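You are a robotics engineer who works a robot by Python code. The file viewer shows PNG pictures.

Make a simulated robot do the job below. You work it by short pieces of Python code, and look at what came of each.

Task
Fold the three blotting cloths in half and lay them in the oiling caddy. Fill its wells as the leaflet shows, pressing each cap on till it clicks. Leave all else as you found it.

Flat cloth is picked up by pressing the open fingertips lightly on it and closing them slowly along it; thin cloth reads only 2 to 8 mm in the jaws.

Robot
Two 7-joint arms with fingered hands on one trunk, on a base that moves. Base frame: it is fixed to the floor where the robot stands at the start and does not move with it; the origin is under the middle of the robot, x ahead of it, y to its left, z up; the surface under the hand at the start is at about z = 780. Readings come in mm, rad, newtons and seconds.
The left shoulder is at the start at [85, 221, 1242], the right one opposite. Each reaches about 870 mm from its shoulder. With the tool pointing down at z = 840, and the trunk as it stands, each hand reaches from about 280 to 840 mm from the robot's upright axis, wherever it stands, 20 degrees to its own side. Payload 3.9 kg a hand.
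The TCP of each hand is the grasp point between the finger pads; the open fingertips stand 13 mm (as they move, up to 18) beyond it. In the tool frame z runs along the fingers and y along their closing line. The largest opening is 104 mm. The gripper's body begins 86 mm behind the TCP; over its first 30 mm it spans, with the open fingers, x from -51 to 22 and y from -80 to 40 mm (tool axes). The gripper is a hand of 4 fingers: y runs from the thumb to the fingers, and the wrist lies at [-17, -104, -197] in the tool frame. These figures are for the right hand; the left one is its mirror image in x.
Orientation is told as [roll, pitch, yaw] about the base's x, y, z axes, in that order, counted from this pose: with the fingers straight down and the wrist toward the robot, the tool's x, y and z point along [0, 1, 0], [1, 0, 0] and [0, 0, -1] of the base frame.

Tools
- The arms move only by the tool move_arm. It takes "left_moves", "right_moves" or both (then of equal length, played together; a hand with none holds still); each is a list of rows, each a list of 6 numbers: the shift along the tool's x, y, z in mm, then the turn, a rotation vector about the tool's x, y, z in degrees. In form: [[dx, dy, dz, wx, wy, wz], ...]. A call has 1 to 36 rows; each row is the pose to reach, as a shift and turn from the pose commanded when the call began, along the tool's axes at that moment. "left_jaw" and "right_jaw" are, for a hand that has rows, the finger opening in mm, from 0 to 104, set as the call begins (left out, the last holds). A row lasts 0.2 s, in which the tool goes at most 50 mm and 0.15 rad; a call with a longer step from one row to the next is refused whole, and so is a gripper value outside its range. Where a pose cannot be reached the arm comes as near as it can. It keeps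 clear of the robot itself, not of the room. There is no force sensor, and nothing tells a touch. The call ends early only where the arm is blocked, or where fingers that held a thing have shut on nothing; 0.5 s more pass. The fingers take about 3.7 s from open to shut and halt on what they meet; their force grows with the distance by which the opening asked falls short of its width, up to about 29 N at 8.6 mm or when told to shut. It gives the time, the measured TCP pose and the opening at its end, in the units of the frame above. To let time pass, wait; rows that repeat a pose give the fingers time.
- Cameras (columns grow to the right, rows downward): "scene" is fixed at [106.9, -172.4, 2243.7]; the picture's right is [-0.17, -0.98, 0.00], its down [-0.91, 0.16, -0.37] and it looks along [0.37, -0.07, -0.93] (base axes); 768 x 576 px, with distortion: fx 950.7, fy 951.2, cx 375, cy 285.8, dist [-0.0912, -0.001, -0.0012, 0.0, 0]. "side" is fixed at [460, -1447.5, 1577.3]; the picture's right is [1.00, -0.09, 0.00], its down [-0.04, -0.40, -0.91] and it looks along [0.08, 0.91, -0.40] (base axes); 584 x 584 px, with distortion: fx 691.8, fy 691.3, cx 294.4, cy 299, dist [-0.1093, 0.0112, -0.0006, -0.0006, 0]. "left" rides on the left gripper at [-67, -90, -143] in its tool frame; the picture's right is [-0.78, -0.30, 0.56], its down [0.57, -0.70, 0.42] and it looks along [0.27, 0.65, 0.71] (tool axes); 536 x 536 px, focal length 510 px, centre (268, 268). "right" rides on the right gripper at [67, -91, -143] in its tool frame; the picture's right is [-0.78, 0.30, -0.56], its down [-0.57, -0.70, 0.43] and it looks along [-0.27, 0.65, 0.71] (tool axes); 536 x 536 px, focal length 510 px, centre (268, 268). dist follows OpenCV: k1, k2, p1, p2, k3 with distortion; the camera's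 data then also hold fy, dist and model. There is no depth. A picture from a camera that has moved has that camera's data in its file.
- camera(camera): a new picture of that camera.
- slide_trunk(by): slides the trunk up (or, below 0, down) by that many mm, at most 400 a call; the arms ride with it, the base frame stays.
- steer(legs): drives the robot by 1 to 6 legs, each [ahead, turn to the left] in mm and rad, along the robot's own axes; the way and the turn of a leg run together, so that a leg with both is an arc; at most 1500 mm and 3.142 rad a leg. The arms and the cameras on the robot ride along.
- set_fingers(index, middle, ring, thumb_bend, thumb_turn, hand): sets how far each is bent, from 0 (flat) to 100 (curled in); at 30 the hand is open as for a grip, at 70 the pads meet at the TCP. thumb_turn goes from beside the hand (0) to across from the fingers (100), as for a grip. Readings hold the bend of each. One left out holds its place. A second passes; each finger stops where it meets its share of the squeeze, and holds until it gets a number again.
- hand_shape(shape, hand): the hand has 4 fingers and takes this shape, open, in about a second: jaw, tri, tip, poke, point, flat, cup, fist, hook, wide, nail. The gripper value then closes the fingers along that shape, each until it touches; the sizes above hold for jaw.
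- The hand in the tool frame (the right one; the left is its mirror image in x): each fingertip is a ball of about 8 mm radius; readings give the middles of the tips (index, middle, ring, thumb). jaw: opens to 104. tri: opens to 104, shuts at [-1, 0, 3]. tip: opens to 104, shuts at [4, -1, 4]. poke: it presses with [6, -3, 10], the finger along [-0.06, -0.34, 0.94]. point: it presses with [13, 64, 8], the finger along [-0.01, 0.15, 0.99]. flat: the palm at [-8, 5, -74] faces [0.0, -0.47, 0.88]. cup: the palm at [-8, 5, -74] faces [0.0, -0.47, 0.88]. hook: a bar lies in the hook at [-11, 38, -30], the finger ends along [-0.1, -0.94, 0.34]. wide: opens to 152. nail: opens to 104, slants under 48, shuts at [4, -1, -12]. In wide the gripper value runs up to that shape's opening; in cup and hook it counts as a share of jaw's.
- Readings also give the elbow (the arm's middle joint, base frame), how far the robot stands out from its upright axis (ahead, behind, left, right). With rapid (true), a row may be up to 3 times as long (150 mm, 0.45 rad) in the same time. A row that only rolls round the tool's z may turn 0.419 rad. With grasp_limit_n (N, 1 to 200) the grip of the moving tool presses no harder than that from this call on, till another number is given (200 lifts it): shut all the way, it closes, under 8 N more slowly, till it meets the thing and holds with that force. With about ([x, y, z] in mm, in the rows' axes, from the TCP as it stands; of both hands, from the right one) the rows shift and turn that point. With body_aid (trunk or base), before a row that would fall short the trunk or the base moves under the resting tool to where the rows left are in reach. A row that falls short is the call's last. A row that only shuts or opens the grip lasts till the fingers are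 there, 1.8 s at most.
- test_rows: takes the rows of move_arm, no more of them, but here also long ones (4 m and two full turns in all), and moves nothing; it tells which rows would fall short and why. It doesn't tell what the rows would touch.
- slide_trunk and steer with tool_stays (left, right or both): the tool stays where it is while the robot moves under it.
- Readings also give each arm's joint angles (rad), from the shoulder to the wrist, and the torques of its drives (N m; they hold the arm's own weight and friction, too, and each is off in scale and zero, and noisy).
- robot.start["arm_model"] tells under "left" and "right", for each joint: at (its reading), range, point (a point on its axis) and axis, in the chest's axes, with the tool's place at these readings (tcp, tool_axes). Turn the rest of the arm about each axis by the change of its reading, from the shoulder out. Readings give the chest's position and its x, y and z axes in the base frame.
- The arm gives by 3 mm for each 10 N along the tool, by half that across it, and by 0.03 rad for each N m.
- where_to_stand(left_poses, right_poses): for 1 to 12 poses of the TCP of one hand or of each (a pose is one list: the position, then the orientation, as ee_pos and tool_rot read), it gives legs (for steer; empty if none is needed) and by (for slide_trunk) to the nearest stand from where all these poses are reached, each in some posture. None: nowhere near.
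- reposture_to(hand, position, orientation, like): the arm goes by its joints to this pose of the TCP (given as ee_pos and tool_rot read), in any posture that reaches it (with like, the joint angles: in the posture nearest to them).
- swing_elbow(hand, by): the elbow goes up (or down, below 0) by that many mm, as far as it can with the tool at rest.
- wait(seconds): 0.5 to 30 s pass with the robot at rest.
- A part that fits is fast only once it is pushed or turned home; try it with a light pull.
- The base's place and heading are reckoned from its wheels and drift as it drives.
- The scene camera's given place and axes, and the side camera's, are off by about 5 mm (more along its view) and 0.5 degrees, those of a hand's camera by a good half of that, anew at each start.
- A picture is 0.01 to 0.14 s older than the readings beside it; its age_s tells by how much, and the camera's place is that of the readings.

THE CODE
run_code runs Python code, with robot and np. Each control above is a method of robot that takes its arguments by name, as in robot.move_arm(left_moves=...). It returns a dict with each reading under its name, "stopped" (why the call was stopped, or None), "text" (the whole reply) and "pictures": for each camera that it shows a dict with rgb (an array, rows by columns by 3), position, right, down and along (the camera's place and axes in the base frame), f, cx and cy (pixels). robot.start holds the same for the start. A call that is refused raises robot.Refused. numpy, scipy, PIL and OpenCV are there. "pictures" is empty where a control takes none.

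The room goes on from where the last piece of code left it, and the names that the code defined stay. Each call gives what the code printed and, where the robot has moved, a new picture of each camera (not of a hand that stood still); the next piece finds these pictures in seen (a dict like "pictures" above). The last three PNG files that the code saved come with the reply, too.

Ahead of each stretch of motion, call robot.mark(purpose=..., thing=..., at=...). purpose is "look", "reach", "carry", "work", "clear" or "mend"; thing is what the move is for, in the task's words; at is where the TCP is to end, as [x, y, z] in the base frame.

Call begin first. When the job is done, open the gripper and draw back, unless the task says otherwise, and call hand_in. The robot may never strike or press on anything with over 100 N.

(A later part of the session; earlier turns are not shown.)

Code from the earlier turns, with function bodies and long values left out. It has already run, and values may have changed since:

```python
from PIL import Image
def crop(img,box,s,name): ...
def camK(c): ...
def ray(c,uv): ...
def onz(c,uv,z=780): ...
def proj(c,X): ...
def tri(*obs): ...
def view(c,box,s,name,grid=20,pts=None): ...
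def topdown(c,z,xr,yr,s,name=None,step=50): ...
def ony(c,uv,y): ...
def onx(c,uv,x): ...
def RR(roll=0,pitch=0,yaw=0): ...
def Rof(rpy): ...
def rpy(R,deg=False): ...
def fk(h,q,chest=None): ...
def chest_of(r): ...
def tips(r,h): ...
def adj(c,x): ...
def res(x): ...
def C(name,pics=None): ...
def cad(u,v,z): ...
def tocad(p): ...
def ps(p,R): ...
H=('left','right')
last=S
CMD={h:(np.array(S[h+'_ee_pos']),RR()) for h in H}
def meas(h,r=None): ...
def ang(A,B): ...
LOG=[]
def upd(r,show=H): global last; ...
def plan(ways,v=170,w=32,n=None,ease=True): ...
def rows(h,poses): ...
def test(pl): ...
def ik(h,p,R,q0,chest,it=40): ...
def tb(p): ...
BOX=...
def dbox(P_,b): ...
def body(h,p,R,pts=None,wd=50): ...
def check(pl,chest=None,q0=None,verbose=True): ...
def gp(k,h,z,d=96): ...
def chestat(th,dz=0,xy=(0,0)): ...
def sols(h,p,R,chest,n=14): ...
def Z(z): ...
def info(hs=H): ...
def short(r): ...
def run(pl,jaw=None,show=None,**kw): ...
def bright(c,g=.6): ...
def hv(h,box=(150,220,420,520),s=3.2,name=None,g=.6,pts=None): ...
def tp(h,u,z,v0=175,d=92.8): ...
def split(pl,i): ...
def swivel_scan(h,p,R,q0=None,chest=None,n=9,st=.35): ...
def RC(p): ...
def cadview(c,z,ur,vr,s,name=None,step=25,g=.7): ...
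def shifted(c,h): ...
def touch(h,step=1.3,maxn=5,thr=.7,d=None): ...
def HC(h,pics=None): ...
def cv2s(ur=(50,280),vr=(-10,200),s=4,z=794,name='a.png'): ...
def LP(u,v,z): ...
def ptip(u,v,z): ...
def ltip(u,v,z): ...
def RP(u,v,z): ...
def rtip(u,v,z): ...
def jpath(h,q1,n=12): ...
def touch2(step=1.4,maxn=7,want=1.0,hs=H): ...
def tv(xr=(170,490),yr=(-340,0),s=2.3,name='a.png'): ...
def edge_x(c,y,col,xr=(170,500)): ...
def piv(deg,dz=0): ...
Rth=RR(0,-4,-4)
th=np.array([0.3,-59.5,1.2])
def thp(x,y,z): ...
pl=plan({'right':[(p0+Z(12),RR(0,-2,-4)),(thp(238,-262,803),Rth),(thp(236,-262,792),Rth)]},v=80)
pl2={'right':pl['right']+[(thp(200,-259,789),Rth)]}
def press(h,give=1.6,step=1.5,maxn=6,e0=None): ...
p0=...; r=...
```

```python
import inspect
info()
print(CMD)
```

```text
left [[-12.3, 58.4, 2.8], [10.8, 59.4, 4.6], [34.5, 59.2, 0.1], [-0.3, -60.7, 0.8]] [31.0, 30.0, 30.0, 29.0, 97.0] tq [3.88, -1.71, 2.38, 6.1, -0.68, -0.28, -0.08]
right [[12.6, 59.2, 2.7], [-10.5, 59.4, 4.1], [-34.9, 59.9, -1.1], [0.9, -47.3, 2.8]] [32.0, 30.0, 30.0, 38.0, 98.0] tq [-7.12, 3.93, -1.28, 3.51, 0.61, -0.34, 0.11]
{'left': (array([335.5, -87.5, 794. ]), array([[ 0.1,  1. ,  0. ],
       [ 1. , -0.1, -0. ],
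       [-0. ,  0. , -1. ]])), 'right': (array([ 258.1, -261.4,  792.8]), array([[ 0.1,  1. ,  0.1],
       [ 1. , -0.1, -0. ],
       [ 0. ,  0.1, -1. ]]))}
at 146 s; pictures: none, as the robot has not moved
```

```python
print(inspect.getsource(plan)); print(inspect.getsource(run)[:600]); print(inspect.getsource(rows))
pp={}
for n in ['scene','side','left','right']:
    r=robot.camera(camera=n); pp[n]=r['pictures'][n]
Image.fromarray(pp['scene']['rgb']).save('s.png')
a=topdown(C('side',pp),781,(170,520),(-350,20),2.0,step=25);b=topdown(C('scene',pp),781,(170,520),(-350,20),2.0,step=25)
Image.fromarray(np.hstack([b,a])).save('a.png')
Image.fromarray(np.hstack([pp['left']['rgb'],pp['right']['rgb']])).save('b.png')
print(BOX)
```

```text
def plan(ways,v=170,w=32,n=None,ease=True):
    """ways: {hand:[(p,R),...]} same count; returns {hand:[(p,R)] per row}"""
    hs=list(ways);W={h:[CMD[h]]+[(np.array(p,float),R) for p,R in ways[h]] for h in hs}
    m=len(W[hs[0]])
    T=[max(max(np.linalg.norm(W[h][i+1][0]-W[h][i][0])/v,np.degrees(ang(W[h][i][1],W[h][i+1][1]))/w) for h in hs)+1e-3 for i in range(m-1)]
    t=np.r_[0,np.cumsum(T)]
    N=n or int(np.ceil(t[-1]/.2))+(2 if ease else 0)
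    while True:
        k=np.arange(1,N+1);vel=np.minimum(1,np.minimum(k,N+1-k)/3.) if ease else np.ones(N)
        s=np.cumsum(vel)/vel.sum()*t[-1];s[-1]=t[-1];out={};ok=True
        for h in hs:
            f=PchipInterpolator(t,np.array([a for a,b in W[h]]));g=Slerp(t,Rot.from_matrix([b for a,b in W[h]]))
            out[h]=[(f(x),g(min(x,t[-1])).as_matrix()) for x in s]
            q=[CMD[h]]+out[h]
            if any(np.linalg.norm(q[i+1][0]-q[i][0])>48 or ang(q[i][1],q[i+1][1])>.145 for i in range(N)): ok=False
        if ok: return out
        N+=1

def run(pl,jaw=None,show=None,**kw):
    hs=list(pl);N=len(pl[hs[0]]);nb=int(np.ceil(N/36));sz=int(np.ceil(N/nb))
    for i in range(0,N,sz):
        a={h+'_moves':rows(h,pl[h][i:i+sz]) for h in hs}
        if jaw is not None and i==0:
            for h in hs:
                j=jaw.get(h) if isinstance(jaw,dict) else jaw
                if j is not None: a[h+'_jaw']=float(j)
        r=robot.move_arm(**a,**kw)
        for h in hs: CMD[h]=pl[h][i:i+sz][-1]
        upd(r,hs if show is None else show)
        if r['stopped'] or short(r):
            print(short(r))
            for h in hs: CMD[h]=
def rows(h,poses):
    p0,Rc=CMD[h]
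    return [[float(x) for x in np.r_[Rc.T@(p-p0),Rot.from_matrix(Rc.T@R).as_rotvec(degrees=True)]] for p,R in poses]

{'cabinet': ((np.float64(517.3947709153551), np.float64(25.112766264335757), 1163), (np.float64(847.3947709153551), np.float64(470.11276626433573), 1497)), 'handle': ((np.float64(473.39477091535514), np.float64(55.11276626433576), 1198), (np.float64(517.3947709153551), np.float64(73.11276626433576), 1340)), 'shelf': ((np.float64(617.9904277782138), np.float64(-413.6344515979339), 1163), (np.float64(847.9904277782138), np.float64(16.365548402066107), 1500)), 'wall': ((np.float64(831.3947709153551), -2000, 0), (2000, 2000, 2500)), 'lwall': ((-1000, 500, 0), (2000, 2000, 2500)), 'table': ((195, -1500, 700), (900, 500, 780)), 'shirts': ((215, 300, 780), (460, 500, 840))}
at 149 s; pictures: s.png, a.png, b.png
```

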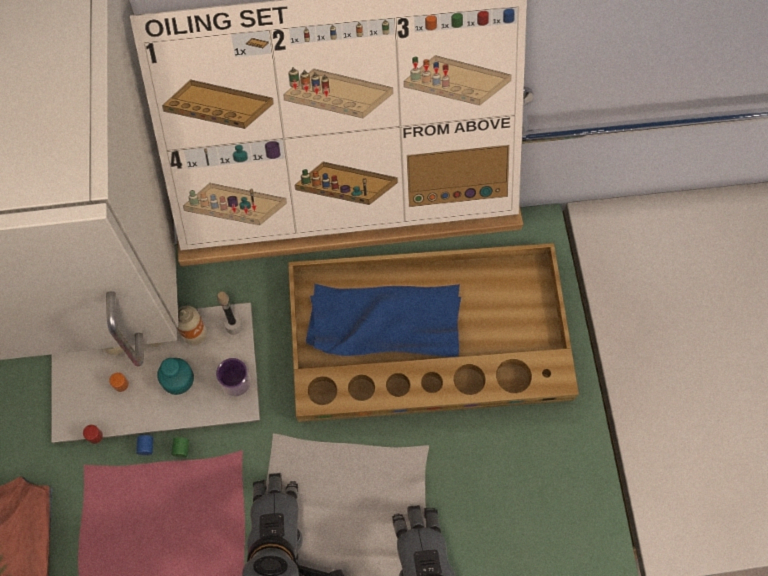

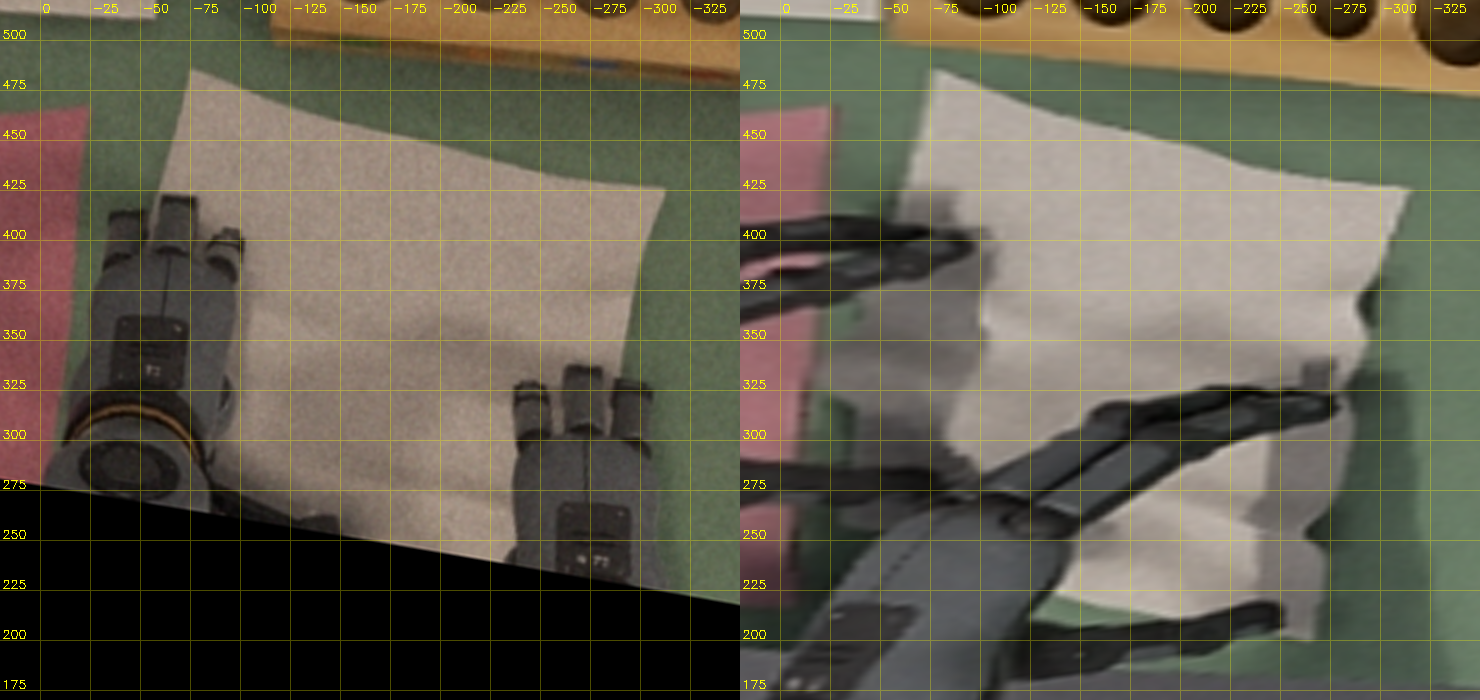

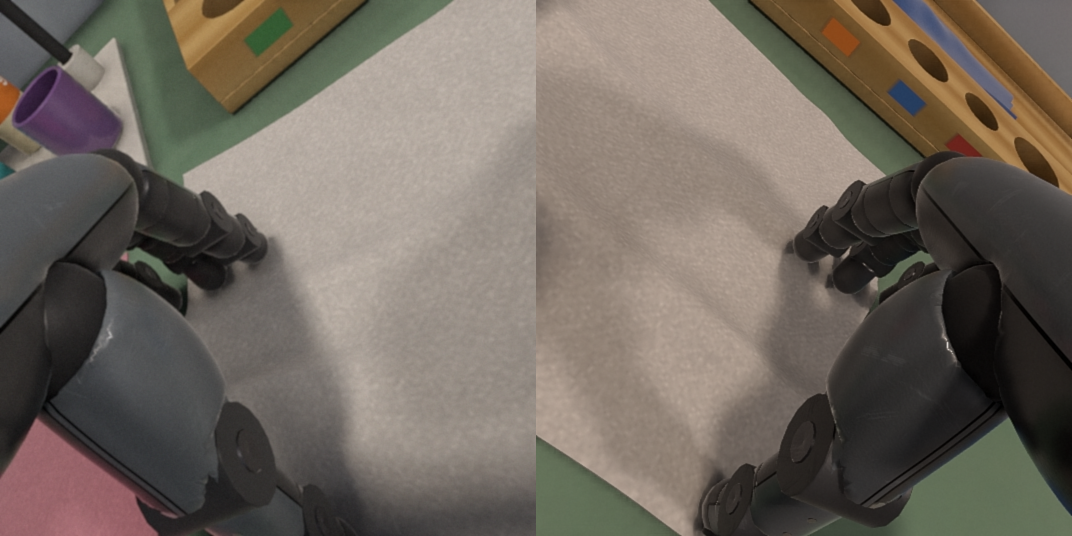

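```python
p,R=CMD['right']
d=np.array([-np.cos(np.radians(13)),np.sin(np.radians(13)),0])
robot.mark(purpose='mend',thing='white blotting cloth',at=(p+16*d).tolist())
r=run(plan({'right':[(p+16*d,R)]},v=25))
info(['right']);print(tips(r,'right'))
pp={n:robot.camera(camera=n)['pictures'][n] for n in ['scene','side']}
a=topdown(C('side',pp),781,(170,520),(-350,20),2.0,step=25);b=topdown(C('scene',pp),781,(170,520),(-350,20),2.0,step=25)
Image.fromarray(np.hstack([b,a])).save('a.png')
```

```text
t=150.7 right [ 244.7 -257.9  796. ] [ 0.1 -3.5 -4. ] w 88.3 err [ 2.2 -0.1  3.2] 0.52 elb [-187.0, -356.9, 1098.0]
right [[12.6, 59.2, 2.7], [-10.5, 59.4, 4.1], [-34.9, 59.9, -1.1], [1.9, -47.1, 3.3]] [32.0, 30.0, 30.0, 38.0, 98.0] tq [-7.51, 4.56, -0.44, 3.18, 0.28, -0.37, 0.01]
[[ 304.7 -249.5  796.9]
 [ 303.4 -272.5  795.5]
 [ 301.8 -296.9  800.7]
 [ 198.1 -252.7  789.8]]
at 152 s; pictures: scene, right, side, a.png
```

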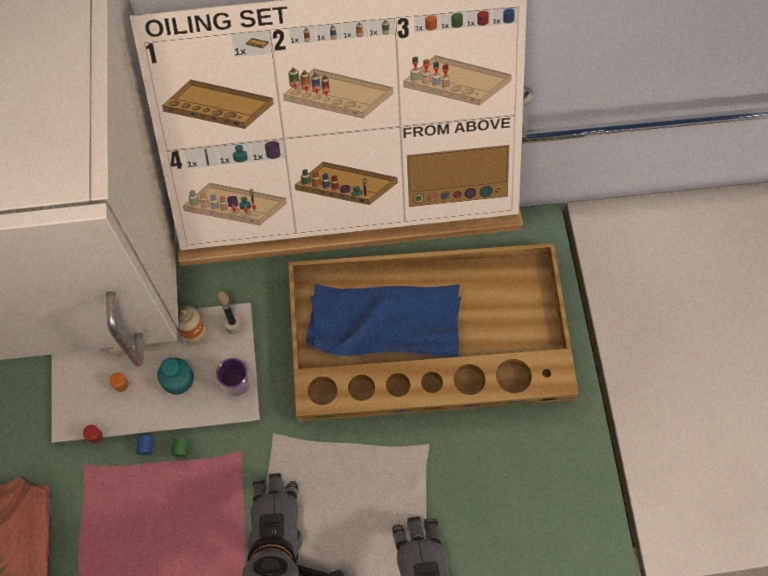

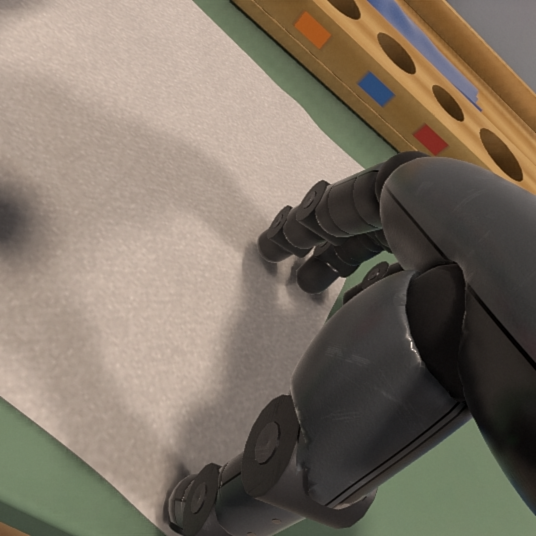

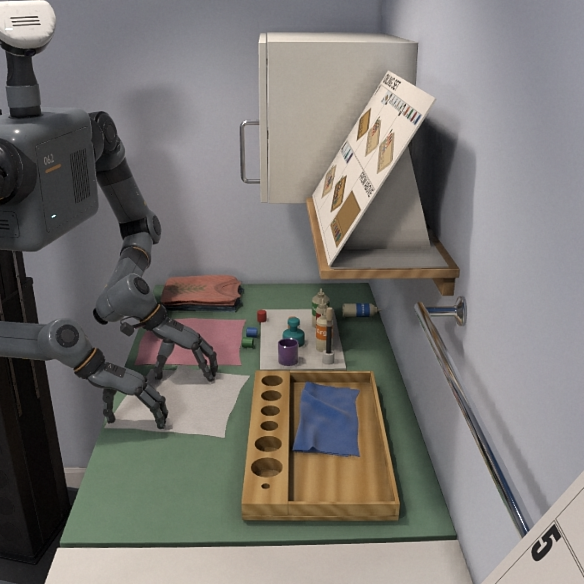

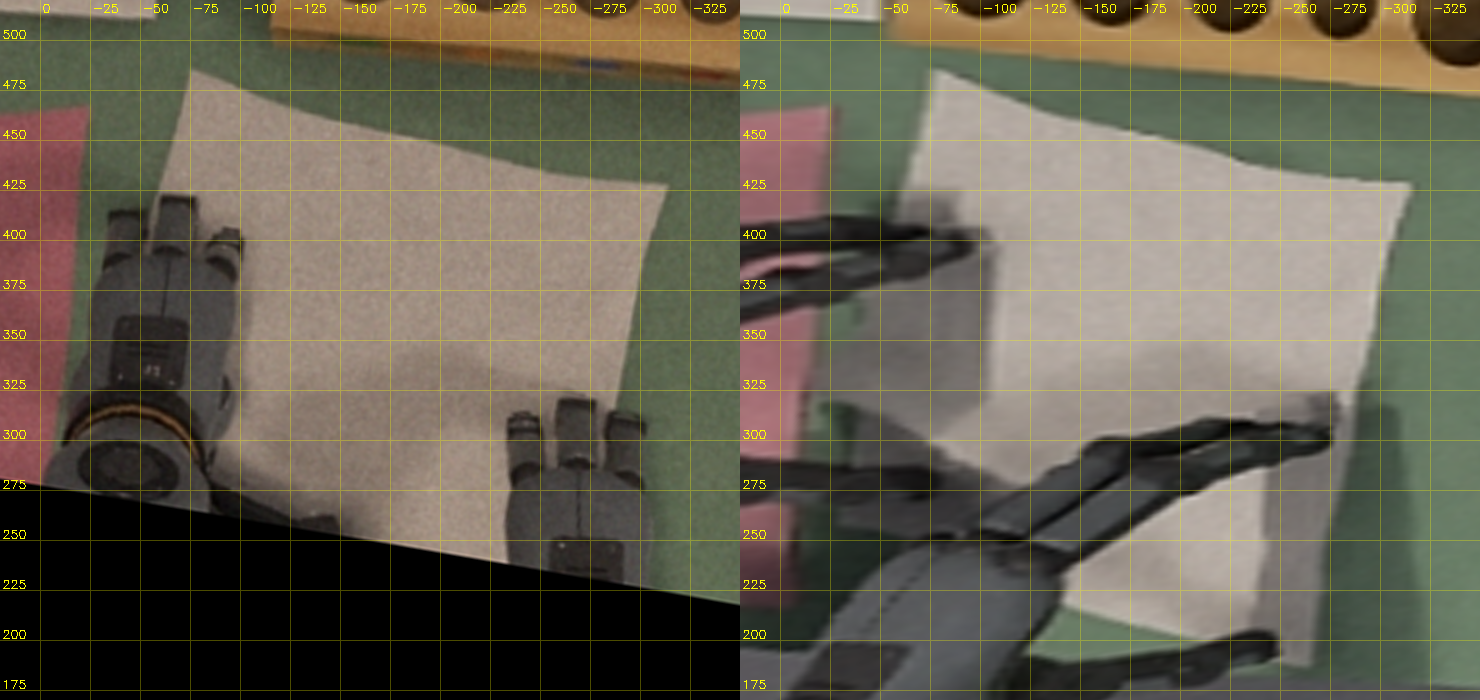

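```python
for i,l in enumerate(LOG):
    if 'left_ee_pos' not in l: continue
    if l['left_ee_pos'][2]<815 or l['right_ee_pos'][2]<815:
        if l['left_ee_pos'][0]<450:
            s=''
            for h in H:
                t=tips(l,h)
                s+=f" | {np.round(l[h+'_ee_pos'],1).tolist()} p{rpy(Rof(l[h+'_tool_rot']),True)[1]:.1f} w{l[h+'_width']:.0f} b{[int(b) for b in l[h+'_bend']]} tz{np.round(t[:,2],0).astype(int).tolist()}"
            print(i,round(l['time'],1),s,(l.get('stopped') or '')[:20])
```

```text
1 8.8  | [326.0, -356.0, 809.7] p-0.2 w50 b[51, 50, 50, 51, 100] tz[807, 806, 810, 806] | [312.3, -547.4, 809.8] p0.0 w49 b[51, 51, 50, 51, 100] tz[806, 806, 810, 806] 
2 10.0  | [318.5, -359.0, 802.7] p-0.2 w50 b[51, 50, 50, 51, 100] tz[800, 799, 803, 799] | [309.3, -554.0, 797.8] p0.0 w49 b[51, 51, 50, 51, 100] tz[794, 794, 798, 794] 
3 11.4  | [318.8, -359.2, 802.8] p-0.2 w50 b[51, 50, 50, 51, 100] tz[800, 799, 803, 799] | [309.2, -554.2, 797.7] p0.0 w50 b[51, 51, 50, 51, 100] tz[793, 794, 798, 794] 
4 12.7  | [317.2, -359.1, 792.5] p0.2 w50 b[51, 51, 50, 51, 100] tz[789, 788, 792, 789] | [310.7, -553.6, 796.8] p-0.3 w50 b[51, 52, 50, 50, 100] tz[793, 794, 797, 794] 
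5 13.5  | [317.0, -359.3, 792.3] p0.1 w50 b[51, 51, 50, 51, 100] tz[789, 788, 792, 789] | [310.1, -553.8, 797.3] p-0.3 w49 b[51, 51, 50, 51, 100] tz[793, 794, 798, 793] 
6 17.1  | [317.0, -359.8, 793.1] p0.2 w3 b[70, 71, 71, 69, 100] tz[791, 789, 792, 793] | [311.0, -553.6, 798.2] p-0.2 w0 b[71, 66, 72, 33, 100] tz[794, 794, 798, 796] stopped in row 1 (ri
7 22.2  | [316.9, -359.8, 793.3] p0.1 w2 b[69, 71, 71, 70, 100] tz[790, 788, 792, 794] | [312.5, -547.2, 796.6] p-0.6 w84 b[37, 39, 38, 38, 98] tz[792, 793, 797, 793] 
8 24.1  | [316.8, -359.7, 793.3] p0.1 w2 b[69, 71, 71, 70, 100] tz[790, 788, 792, 794] | [313.1, -547.0, 797.0] p-0.4 w41 b[58, 50, 56, 56, 100] tz[792, 793, 797, 793] 
9 25.4  | [317.0, -359.8, 793.3] p0.2 w2 b[69, 71, 71, 70, 100] tz[790, 788, 792, 794] | [312.8, -546.7, 796.3] p-0.2 w11 b[68, 67, 68, 68, 100] tz[793, 794, 797, 799] 
62 119.5  | [336.4, -86.1, 796.2] p0.0 w88 b[36, 36, 36, 37, 98] tz[793, 792, 796, 794] | [325.7, -278.3, 798.7] p0.3 w90 b[35, 36, 36, 36, 98] tz[794, 795, 798, 796] 
63 120.0  | [336.3, -86.2, 795.7] p-0.1 w88 b[36, 36, 36, 37, 98] tz[792, 792, 796, 793] | [325.9, -278.4, 797.7] p0.3 w90 b[35, 36, 36, 36, 98] tz[793, 794, 797, 795] 
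64 120.3  | [336.3, -86.2, 795.7] p-0.1 w88 b[36, 36, 36, 37, 98] tz[792, 792, 796, 793] | [326.0, -278.3, 797.7] p0.3 w90 b[35, 36, 36, 36, 98] tz[793, 794, 797, 795] 
65 121.2  | [336.0, -86.4, 795.5] p-0.7 w88 b[36, 36, 36, 36, 98] tz[792, 792, 797, 792] | [325.7, -277.9, 794.9] p-1.2 w90 b[35, 36, 36, 36, 98] tz[791, 793, 796, 791] 
66 123.3  | [334.7, -87.3, 795.6] p-0.1 w36 b[60, 57, 60, 55, 100] tz[792, 793, 796, 794] | [326.2, -278.1, 794.8] p-1.2 w35 b[59, 58, 60, 56, 100] tz[792, 792, 796, 793] stopped in row 1 (ri
67 126.7  | [334.6, -87.2, 795.7] p-0.2 w22 b[66, 64, 69, 60, 100] tz[793, 792, 796, 793] | [326.4, -277.2, 794.7] p-1.2 w88 b[36, 36, 37, 37, 98] tz[792, 792, 794, 791] 
68 127.1  | [334.5, -87.1, 795.7] p-0.2 w22 b[66, 64, 69, 60, 100] tz[793, 792, 796, 793] | [326.7, -277.2, 794.1] p-1.2 w88 b[36, 37, 37, 37, 98] tz[791, 791, 793, 791] 
69 127.7  | [334.5, -87.1, 795.7] p-0.2 w22 b[66, 64, 69, 60, 100] tz[793, 792, 796, 793] | [327.3, -277.0, 793.5] p-1.1 w87 b[36, 37, 37, 37, 98] tz[791, 792, 793, 790] 
70 129.4  | [333.6, -87.1, 796.1] p-0.3 w21 b[66, 63, 69, 60, 100] tz[793, 792, 796, 793] | [325.0, -276.5, 794.1] p-0.7 w53 b[54, 50, 53, 48, 100] tz[791, 790, 793, 791] 
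71 131.4  | [334.4, -88.8, 798.1] p-0.6 w0 b[70, 70, 72, 68, 100] tz[794, 794, 799, 796] | [327.8, -277.0, 795.9] p-2.1 w0 b[70, 67, 70, 71, 100] tz[791, 791, 797, 792] stopped in row 5 (ri
72 136.2  | [336.3, -88.0, 794.0] p-0.9 w95 b[31, 30, 30, 36, 97] tz[792, 790, 795, 792] | [326.1, -276.4, 793.2] p-1.0 w89 b[32, 30, 30, 40, 98] tz[791, 790, 795, 791] 
73 140.4  | [336.0, -87.5, 794.2] p-0.8 w96 b[31, 30, 30, 35, 97] tz[792, 790, 795, 792] | [294.6, -266.1, 796.2] p-3.8 w101 b[32, 30, 30, 30, 98] tz[797, 796, 801, 791] 
74 141.3  | [336.0, -87.6, 794.1] p-0.8 w92 b[31, 30, 30, 40, 98] tz[792, 790, 795, 792] | [295.1, -266.7, 795.3] p-3.7 w99 b[32, 30, 30, 31, 97] tz[796, 795, 800, 790] 
75 142.2  | [336.0, -87.7, 794.5] p-0.9 w100 b[31, 30, 30, 17, 98] tz[793, 791, 795, 793] | [295.0, -266.8, 794.6] p-3.5 w94 b[32, 30, 30, 35, 98] tz[796, 794, 799, 790] 
76 143.1  | [335.9, -87.5, 794.0] p-0.7 w99 b[31, 30, 30, 17, 98] tz[792, 790, 795, 792] | [294.8, -266.4, 793.5] p-3.3 w93 b[32, 30, 30, 36, 98] tz[794, 793, 798, 789] 
77 145.3  | [336.0, -87.5, 794.2] p-0.9 w103 b[31, 30, 30, 29, 97] tz[792, 791, 795, 792] | [260.3, -261.2, 796.1] p-3.5 w88 b[32, 30, 30, 38, 98] tz[797, 796, 801, 790] 
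78 150.7  | [336.2, -87.5, 794.2] p-0.9 w96 b[31, 30, 30, 36, 97] tz[792, 791, 795, 792] | [244.7, -257.9, 796.0] p-3.5 w88 b[32, 30, 30, 38, 98] tz[797, 796, 801, 790]
at 152 s; pictures: none, as the robot has not moved
```

```python
YW=-12.5
ex=np.array([np.cos(np.radians(YW)),np.sin(np.radians(YW)),0]);ey=np.array([-ex[1],ex[0],0])
cW=np.array([336,-169.,0])
OW={'left':np.array([-6,-9,0.]),'right':np.array([-1,-11.5,0])}
tgt={h:cW+ey*(92 if h=='left' else -92)+OW[h]+Z(806) for h in H}
RW=RR(0,-1,YW)
ways={h:[(CMD[h][0]*[1,1,0]+Z(808),CMD[h][1]),((CMD[h][0]*.4+tgt[h]*.6)*[1,1,0]+Z(814),RW),(tgt[h],RW)] for h in H}
pl=plan(ways,v=70,w=25)
check(pl)
robot.mark(purpose='reach',thing='white blotting cloth',at=tgt['right'].tolist())
a,b=split(pl,3)
run(a,show=[]);r=run(b,jaw=86)
info()
pp={n:robot.camera(camera=n)['pictures'][n] for n in ['scene','side']}
a=topdown(C('side',pp),781,(170,520),(-350,20),2.0,step=25);b=topdown(C('scene',pp),781,(170,520),(-350,20),2.0,step=25)
Image.fromarray(np.hstack([b,a])).save('a.png')
```

```text
left N 9 ikerr 0.1 q [0.21, 0.57, -1.36, 1.97, -0.35, -1.42, 1.58] elb [ 237.1  295.7 1033.2] {}
right N 9 ikerr 0.1 q [-0.37, 0.63, -0.68, 2.11, -0.27, -0.93, 0.86] elb [-124.5 -352.5 1051. ] {}
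arm-arm (7, 6)
t=155.2 left [350.8 -87.7 804.6] [  0.1  -0.7 -12.4] w 89.3 err [ 0.9  0.5 -1.4] 0.36 elb [234.0, 296.0, 1031.9]
t=155.2 right [ 314.9 -270.3  805. ] [ -0.2  -0.9 -12.6] w 89.0 err [-0.2  0.  -1. ] 0.27 elb [-124.9, -349.0, 1049.0]
left [[-11.0, 47.8, 6.4], [11.4, 49.4, 3.8], [33.2, 50.7, 0.0], [-0.6, -51.9, 4.3]] [36.0, 37.0, 37.0, 37.0, 98.0] tq [5.89, -1.98, 3.22, 8.16, -1.36, 0.04, 0.02]
right [[10.9, 50.9, 4.3], [-11.2, 51.3, 4.6], [-33.7, 51.6, 0.0], [-0.2, -52.0, 3.3]] [36.0, 36.0, 37.0, 36.0, 99.0] tq [4.08, 1.69, 2.99, 8.72, -0.96, 0.42, 0.16]
at 155 s; pictures: scene, right, left, side, a.png
```

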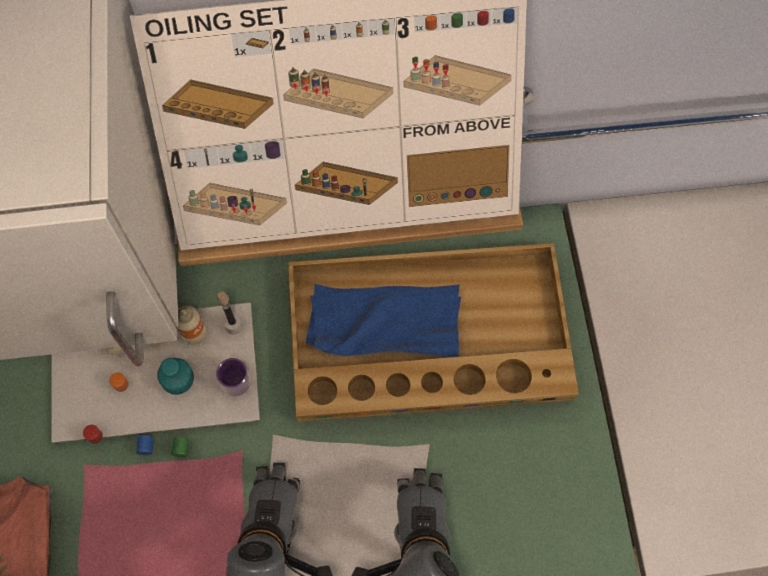

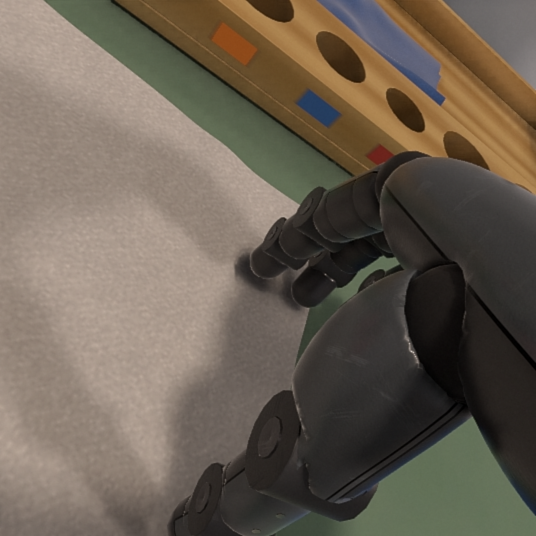

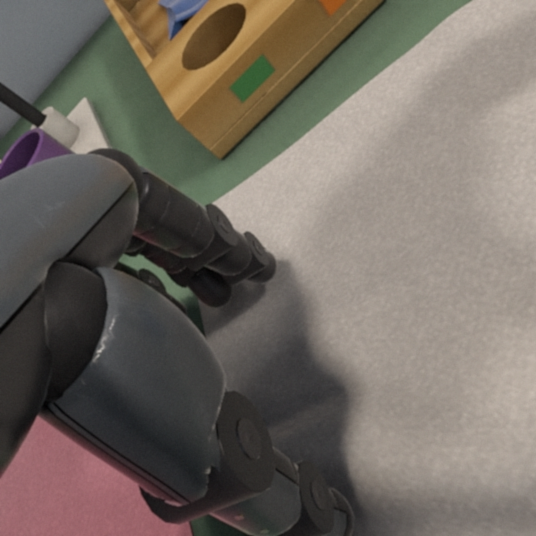

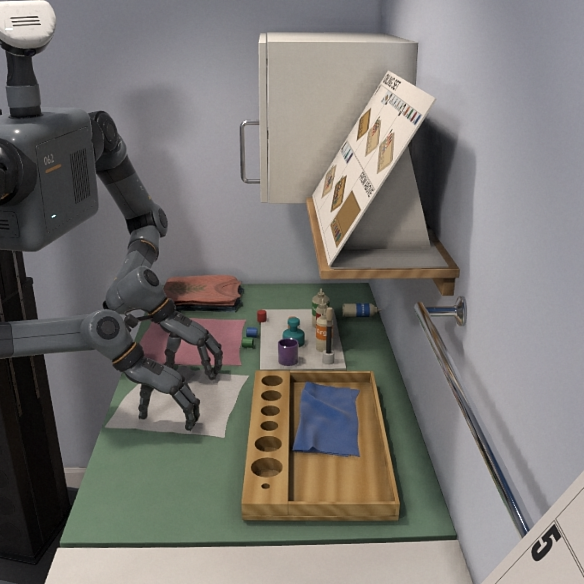

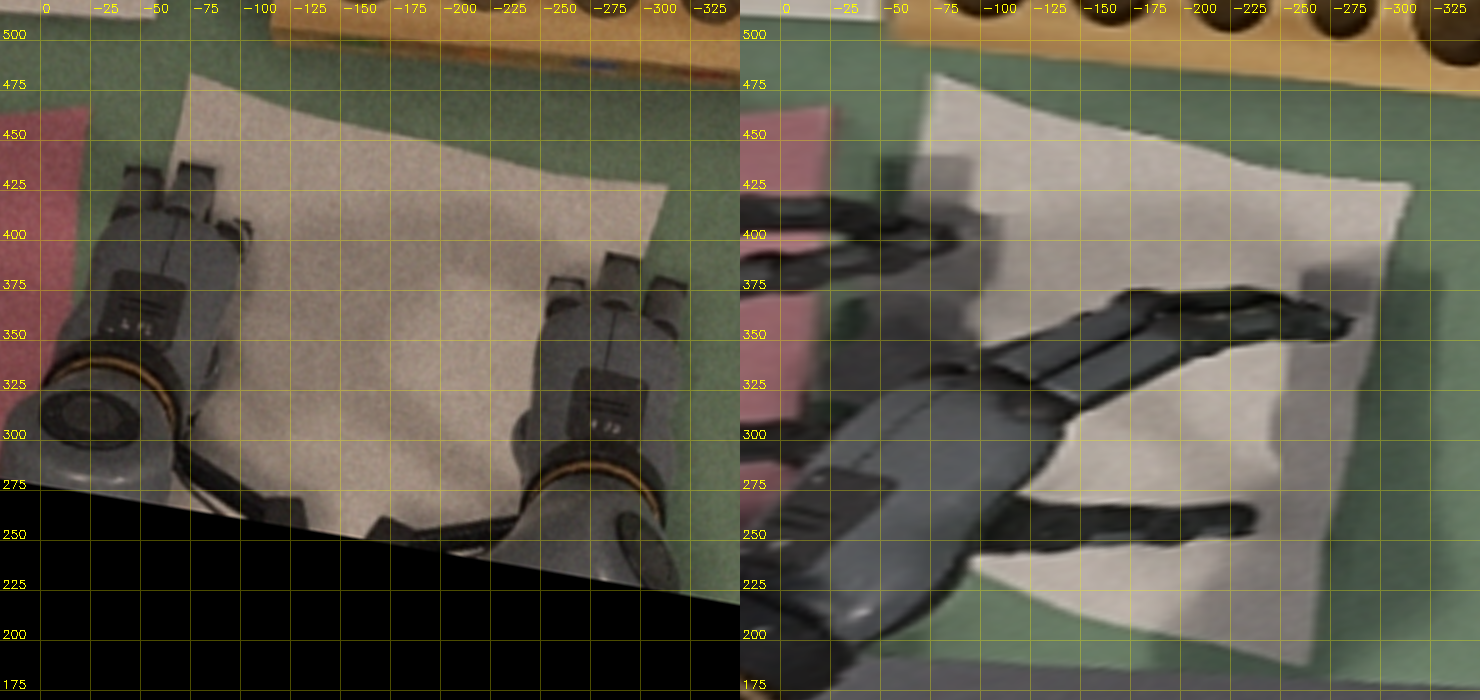

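```python
view(seen['side'],(95,330,265,450),7,'a.png')
a=topdown(HC('left'),782,(220,500),(-230,0),2.4,step=25);b=topdown(HC('right'),782,(220,500),(-340,-110),2.4,step=25)
Image.fromarray(np.hstack([a,b])).save('b.png')
for h in H: print(h,tips(last,h))
```

```text
left [[ 395.2 -108.7  798.8]
 [ 401.5  -87.2  801.4]
 [ 407.4  -66.1  805.3]
 [ 300.   -77.2  799.7]]
right [[ 367.  -270.8  801.5]
 [ 362.6 -292.5  801.3]
 [ 357.9 -314.4  806. ]
 [ 264.2 -259.2  800.9]]
at 155 s; pictures: a.png, b.png
```

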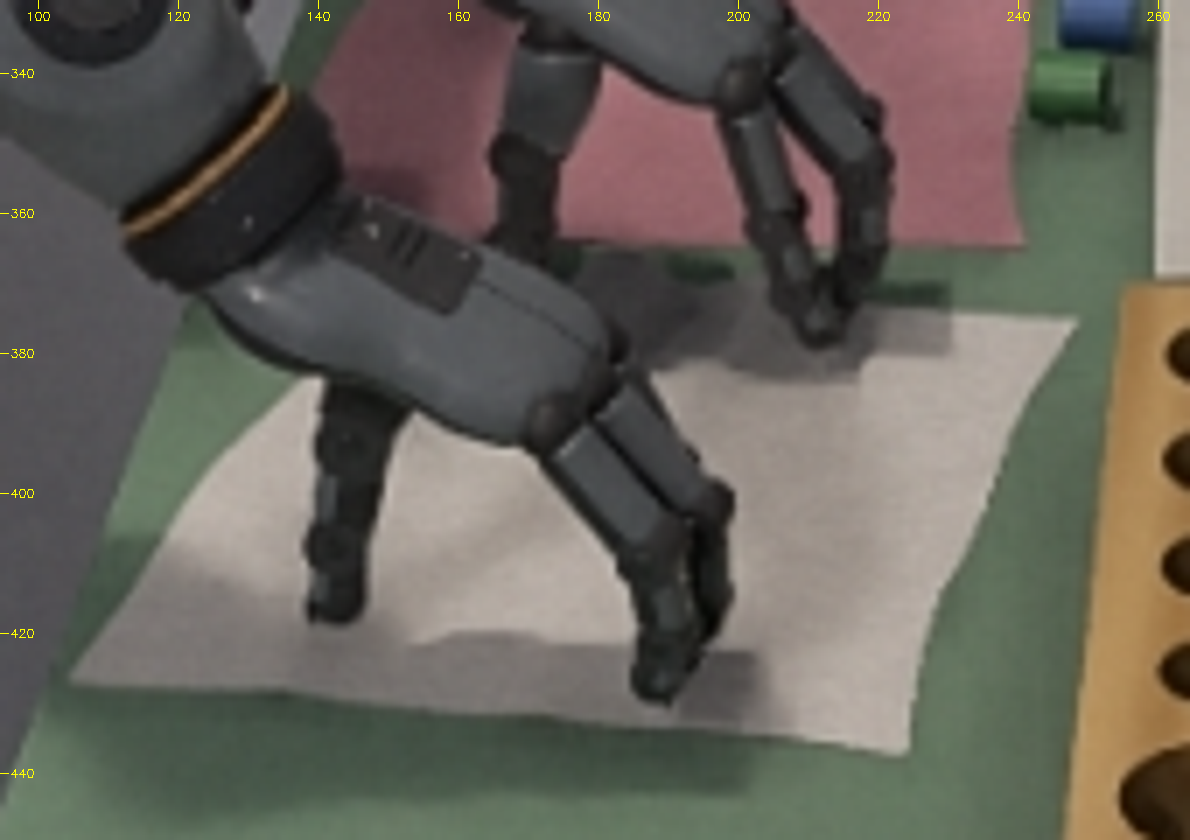

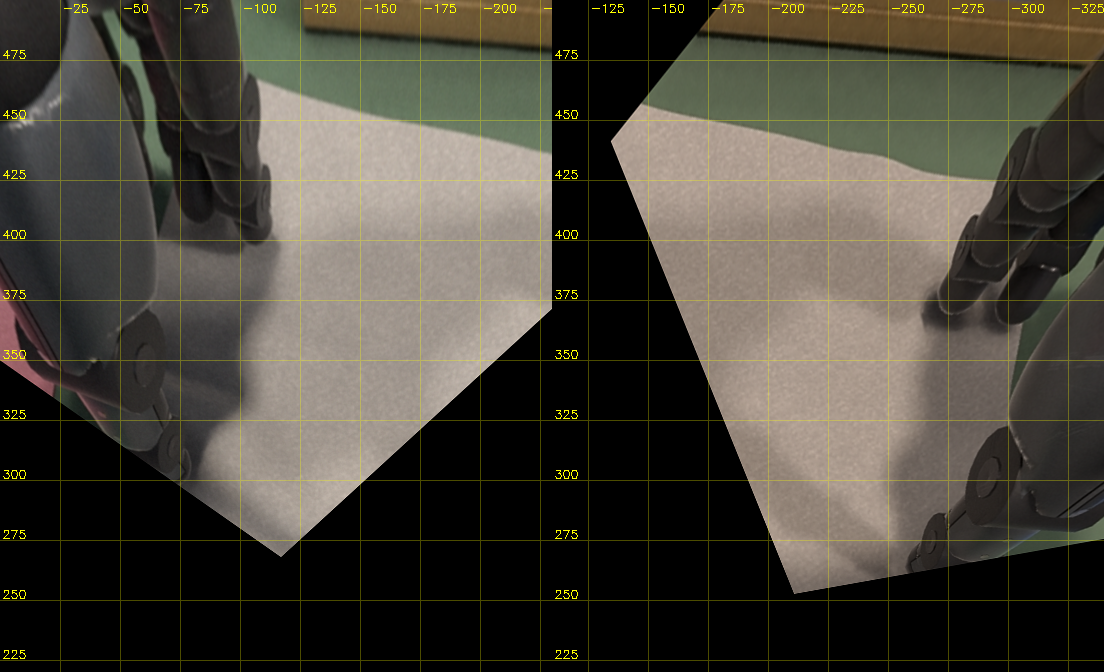

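```python
t2={'left':(tgt['left']+ex*2.5)*[1,1,0]+Z(793),'right':(tgt['right']-ex*5.5)*[1,1,0]+Z(792)}
RWl=RR(0,-1.3,YW);RWr=RR(0,-1.2,YW)
robot.mark(purpose='reach',thing='white blotting cloth',at=t2['right'].tolist())
r=run(plan({'left':[(t2['left']+Z(7),RWl),(t2['left'],RWl)],'right':[(t2['right']+Z(7),RWr),(t2['right'],RWr)]},v=25))
info()
for h in H: print(h,tips(last,h))
```

```text
t=156.9 left [350.9 -89.7 796.1] [ -0.1  -0.7 -12.5] w 88.7 err [-1.5 -1.   3.1] 0.62 elb [236.9, 293.1, 1032.1]
t=156.9 right [ 308.3 -268.   793.8] [ -0.2  -0.8 -12.6] w 86.5 err [-1.4  1.1  1.8] 0.47 elb [-127.9, -349.1, 1049.9]
left [[-11.0, 47.8, 6.4], [11.3, 48.0, 3.3], [34.0, 47.9, 0.1], [1.5, -48.5, 4.0]] [37.0, 39.0, 39.0, 36.0, 99.0] tq [5.23, 0.13, 2.98, 4.45, -1.03, -0.16, -0.11]
right [[12.3, 43.7, 4.6], [-11.1, 49.8, 3.9], [-34.2, 45.4, -0.2], [0.5, -48.3, 3.5]] [41.0, 38.0, 41.0, 36.0, 99.0] tq [3.25, 2.7, 2.43, 6.64, -0.51, 0.21, 0.06]
left [[ 395.3 -110.8  790.3]
 [ 400.2  -89.1  793.4]
 [ 405.   -66.9  796.5]
 [ 303.9  -77.8  791.5]]
right [[ 353.7 -265.6  789.8]
 [ 354.5 -289.7  790.6]
 [ 345.1 -311.3  794.8]
 [ 261.3 -257.   789.6]]
at 157 s; pictures: scene, right, left, side
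```

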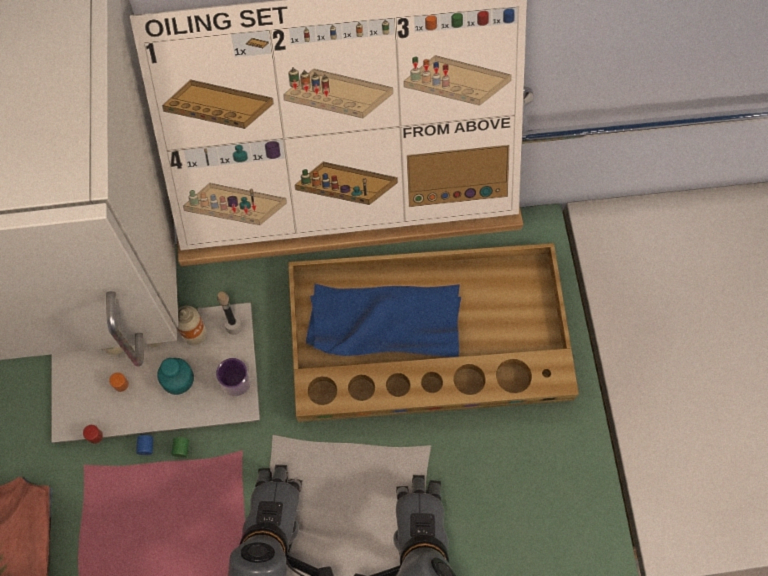

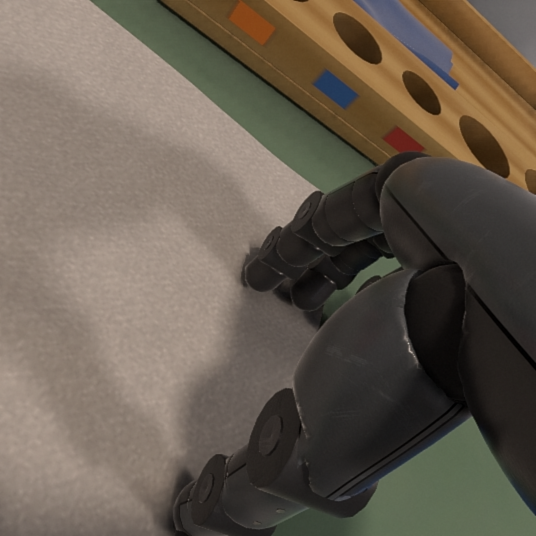

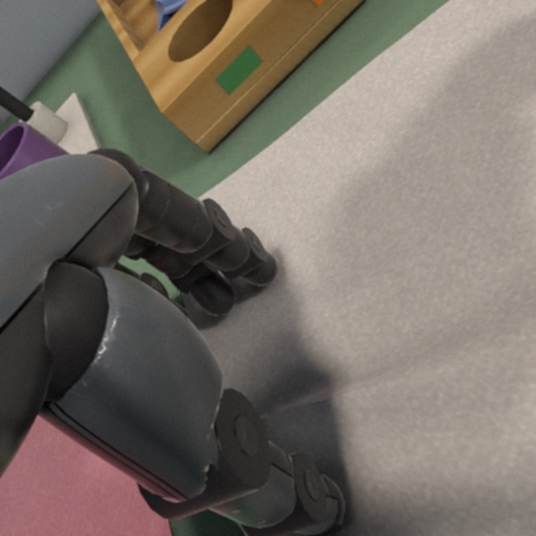

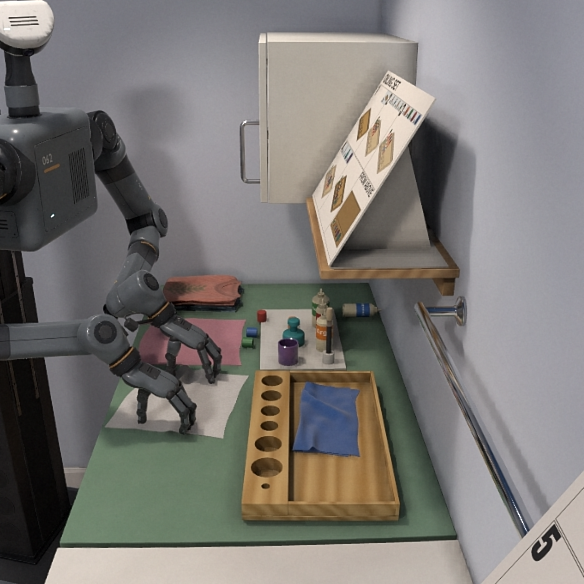

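```python
robot.mark(purpose='work',thing='white blotting cloth',at=CMD['right'][0].tolist())
ps_={'left':(CMD['left'][0]-Z(.6),CMD['left'][1]),'right':(CMD['right'][0]-Z(.8),CMD['right'][1])}
try:
    r=run({h:[ps_[h]]*6 for h in H},jaw=44)
except RuntimeError as e:
    print(e)
    for h in H: print('keep',CMD[h][0],ps_[h][0])
info()
for h in H: print(h,tips(last,h))
pp={n:robot.camera(camera=n)['pictures'][n] for n in ['scene','side']}
view(pp['side'],(95,330,265,450),7,'a.png')
```

```text
t=159.0 left [354.1 -88.7 794.6] [ -0.   -1.5 -12.4] w 20.8 err [1.7 0.  2.2] 0.23 elb [236.9, 294.0, 1033.0]
t=159.0 right [ 312.  -269.1  793.4] [ -0.2  -1.3 -12.6] w 22.3 err [2.3 0.  2.2] 0.26 elb [-127.2, -348.2, 1050.0]
left [[-7.9, 18.1, 2.9], [10.7, 15.5, 2.9], [30.6, 14.0, 0.2], [-1.0, -10.6, 1.3]] [63.0, 64.0, 65.0, 63.0, 100.0] tq [3.78, -1.27, 1.25, 5.65, -0.06, -0.03, -0.16]
right [[7.9, 18.3, 3.3], [-11.2, 20.2, 3.3], [-31.4, 14.4, 0.2], [1.3, -12.4, 0.4]] [63.0, 61.0, 66.0, 63.0, 100.0] tq [-1.22, 3.22, 0.87, 5.4, 0.16, -0.32, -0.03]
left [[ 370.2 -100.3  792.2]
 [ 371.6  -81.6  792.1]
 [ 374.3  -61.8  794.8]
 [ 343.6  -87.4  793. ]]
right [[ 331.6 -265.4  790.5]
 [ 329.3 -284.5  790.6]
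 [ 319.2 -302.9  793.6]
 [ 300.2 -265.1  792.7]]
at 159 s; pictures: scene, right, left, side, a.png
```

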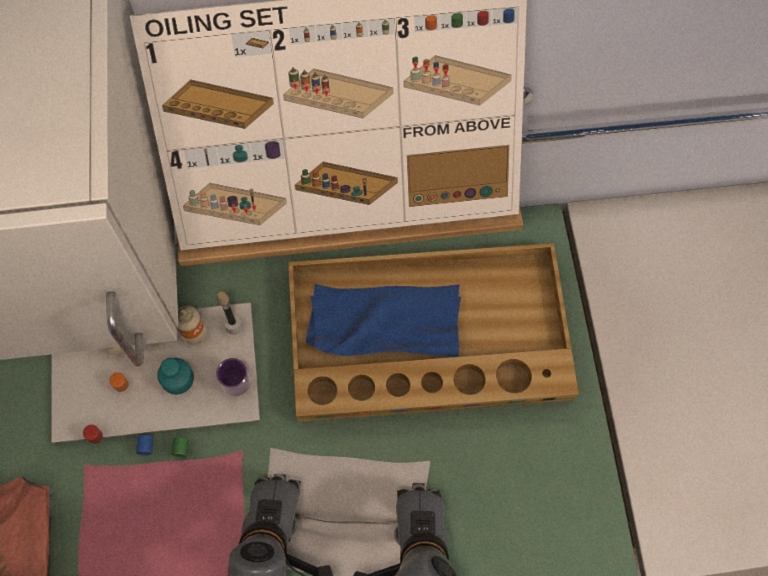

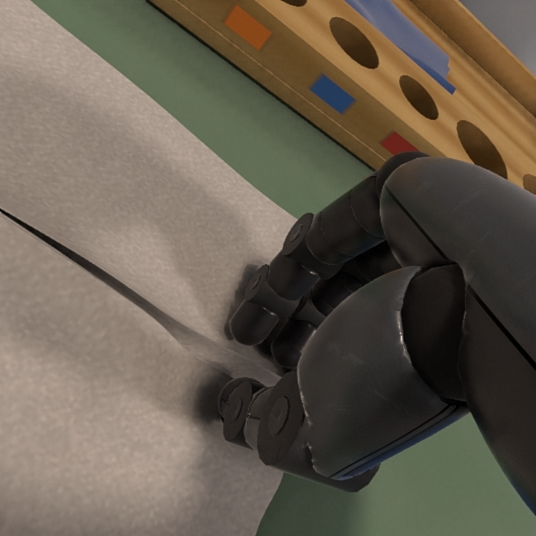

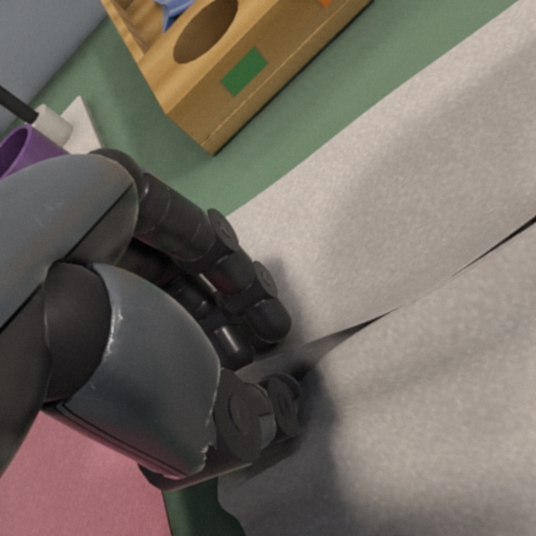

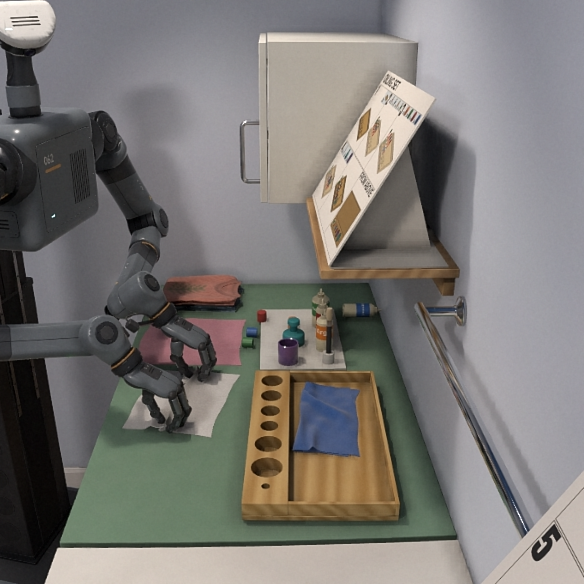

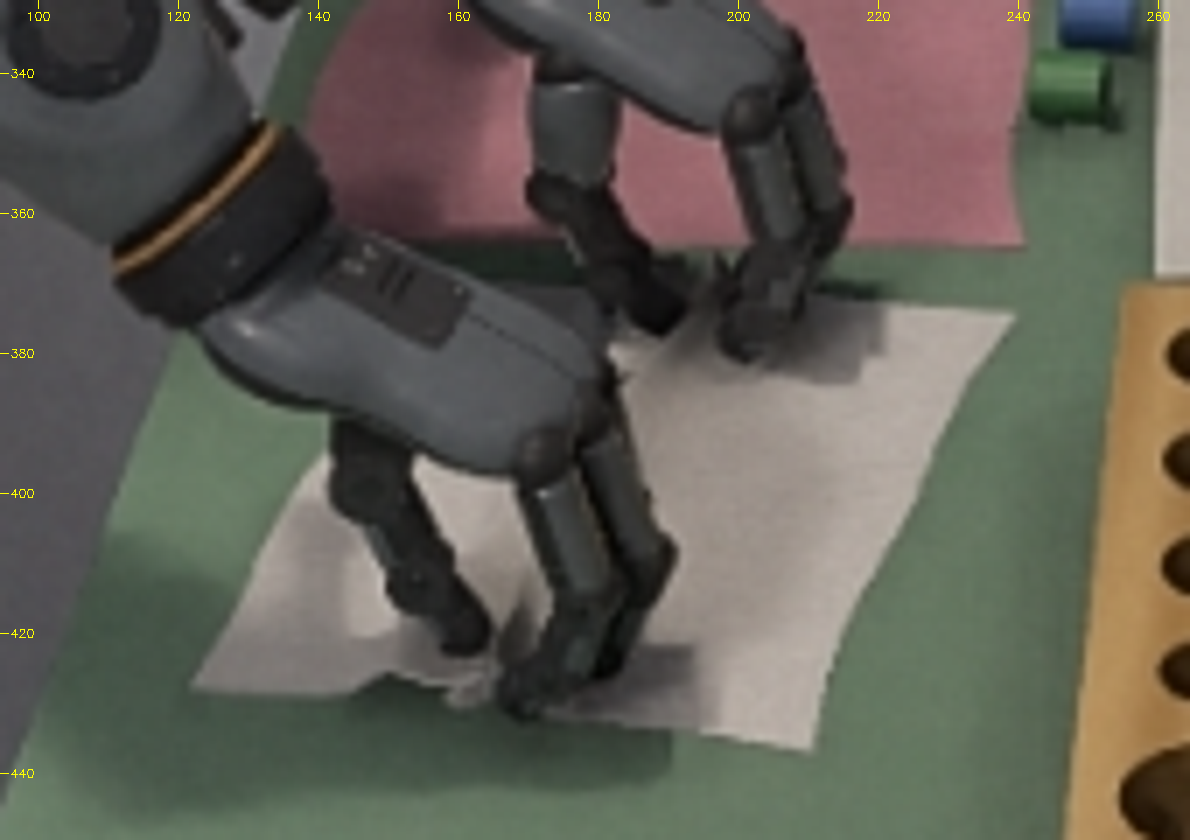

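```python
keep=dict(CMD)
try:
    r=run({h:[CMD[h]]*5 for h in H},jaw=0)
except RuntimeError as e:
    print(e)
info()
for h in H: print(h,tips(last,h))
pp={n:robot.camera(camera=n)['pictures'][n] for n in ['scene','side']}
view(pp['side'],(95,330,265,450),7,'b.png')
a=topdown(C('side',pp),781,(170,520),(-350,20),2.0,step=25);b=topdown(C('scene',pp),781,(170,520),(-350,20),2.0,step=25)
Image.fromarray(np.hstack([b,a])).save('a.png')
```

```text
t=160.8 left [354.1 -89.1 794.8] [ -0.1  -1.7 -12.4] w 9.6 err [ 1.7 -0.4  2.4] 0.38 elb [237.0, 293.9, 1032.1]
t=160.8 right [ 310.5 -268.8  792.9] [ -0.2  -1.3 -12.6] w 7.8 err [0.8 0.3 1.7] 0.26 elb [-128.1, -348.0, 1050.1]
left [[-8.6, 13.9, 2.5], [11.3, 11.6, 3.9], [29.8, 8.4, -0.9], [-2.4, -0.3, -2.2]] [67.0, 67.0, 70.0, 70.0, 100.0] tq [3.83, -0.9, 0.95, 6.41, -0.03, -0.05, -0.19]
right [[8.1, 11.0, 3.1], [-11.1, 11.3, 2.7], [-29.7, 7.4, 0.4], [0.8, -3.6, 0.4]] [69.0, 69.0, 70.0, 69.0, 100.0] tq [0.61, 3.11, 2.04, 5.9, -0.25, -0.02, 0.08]
left [[ 365.9 -100.5  792.7]
 [ 368.   -80.6  791.2]
 [ 368.7  -61.8  795.9]
 [ 353.2  -91.4  797. ]]
right [[ 323.1 -263.3  790. ]
 [ 319.2 -282.1  790.5]
 [ 311.2 -299.4  792.8]
 [ 307.2 -267.2  792.4]]
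at 161 s; pictures: scene, right, left, side, b.png, a.png
```

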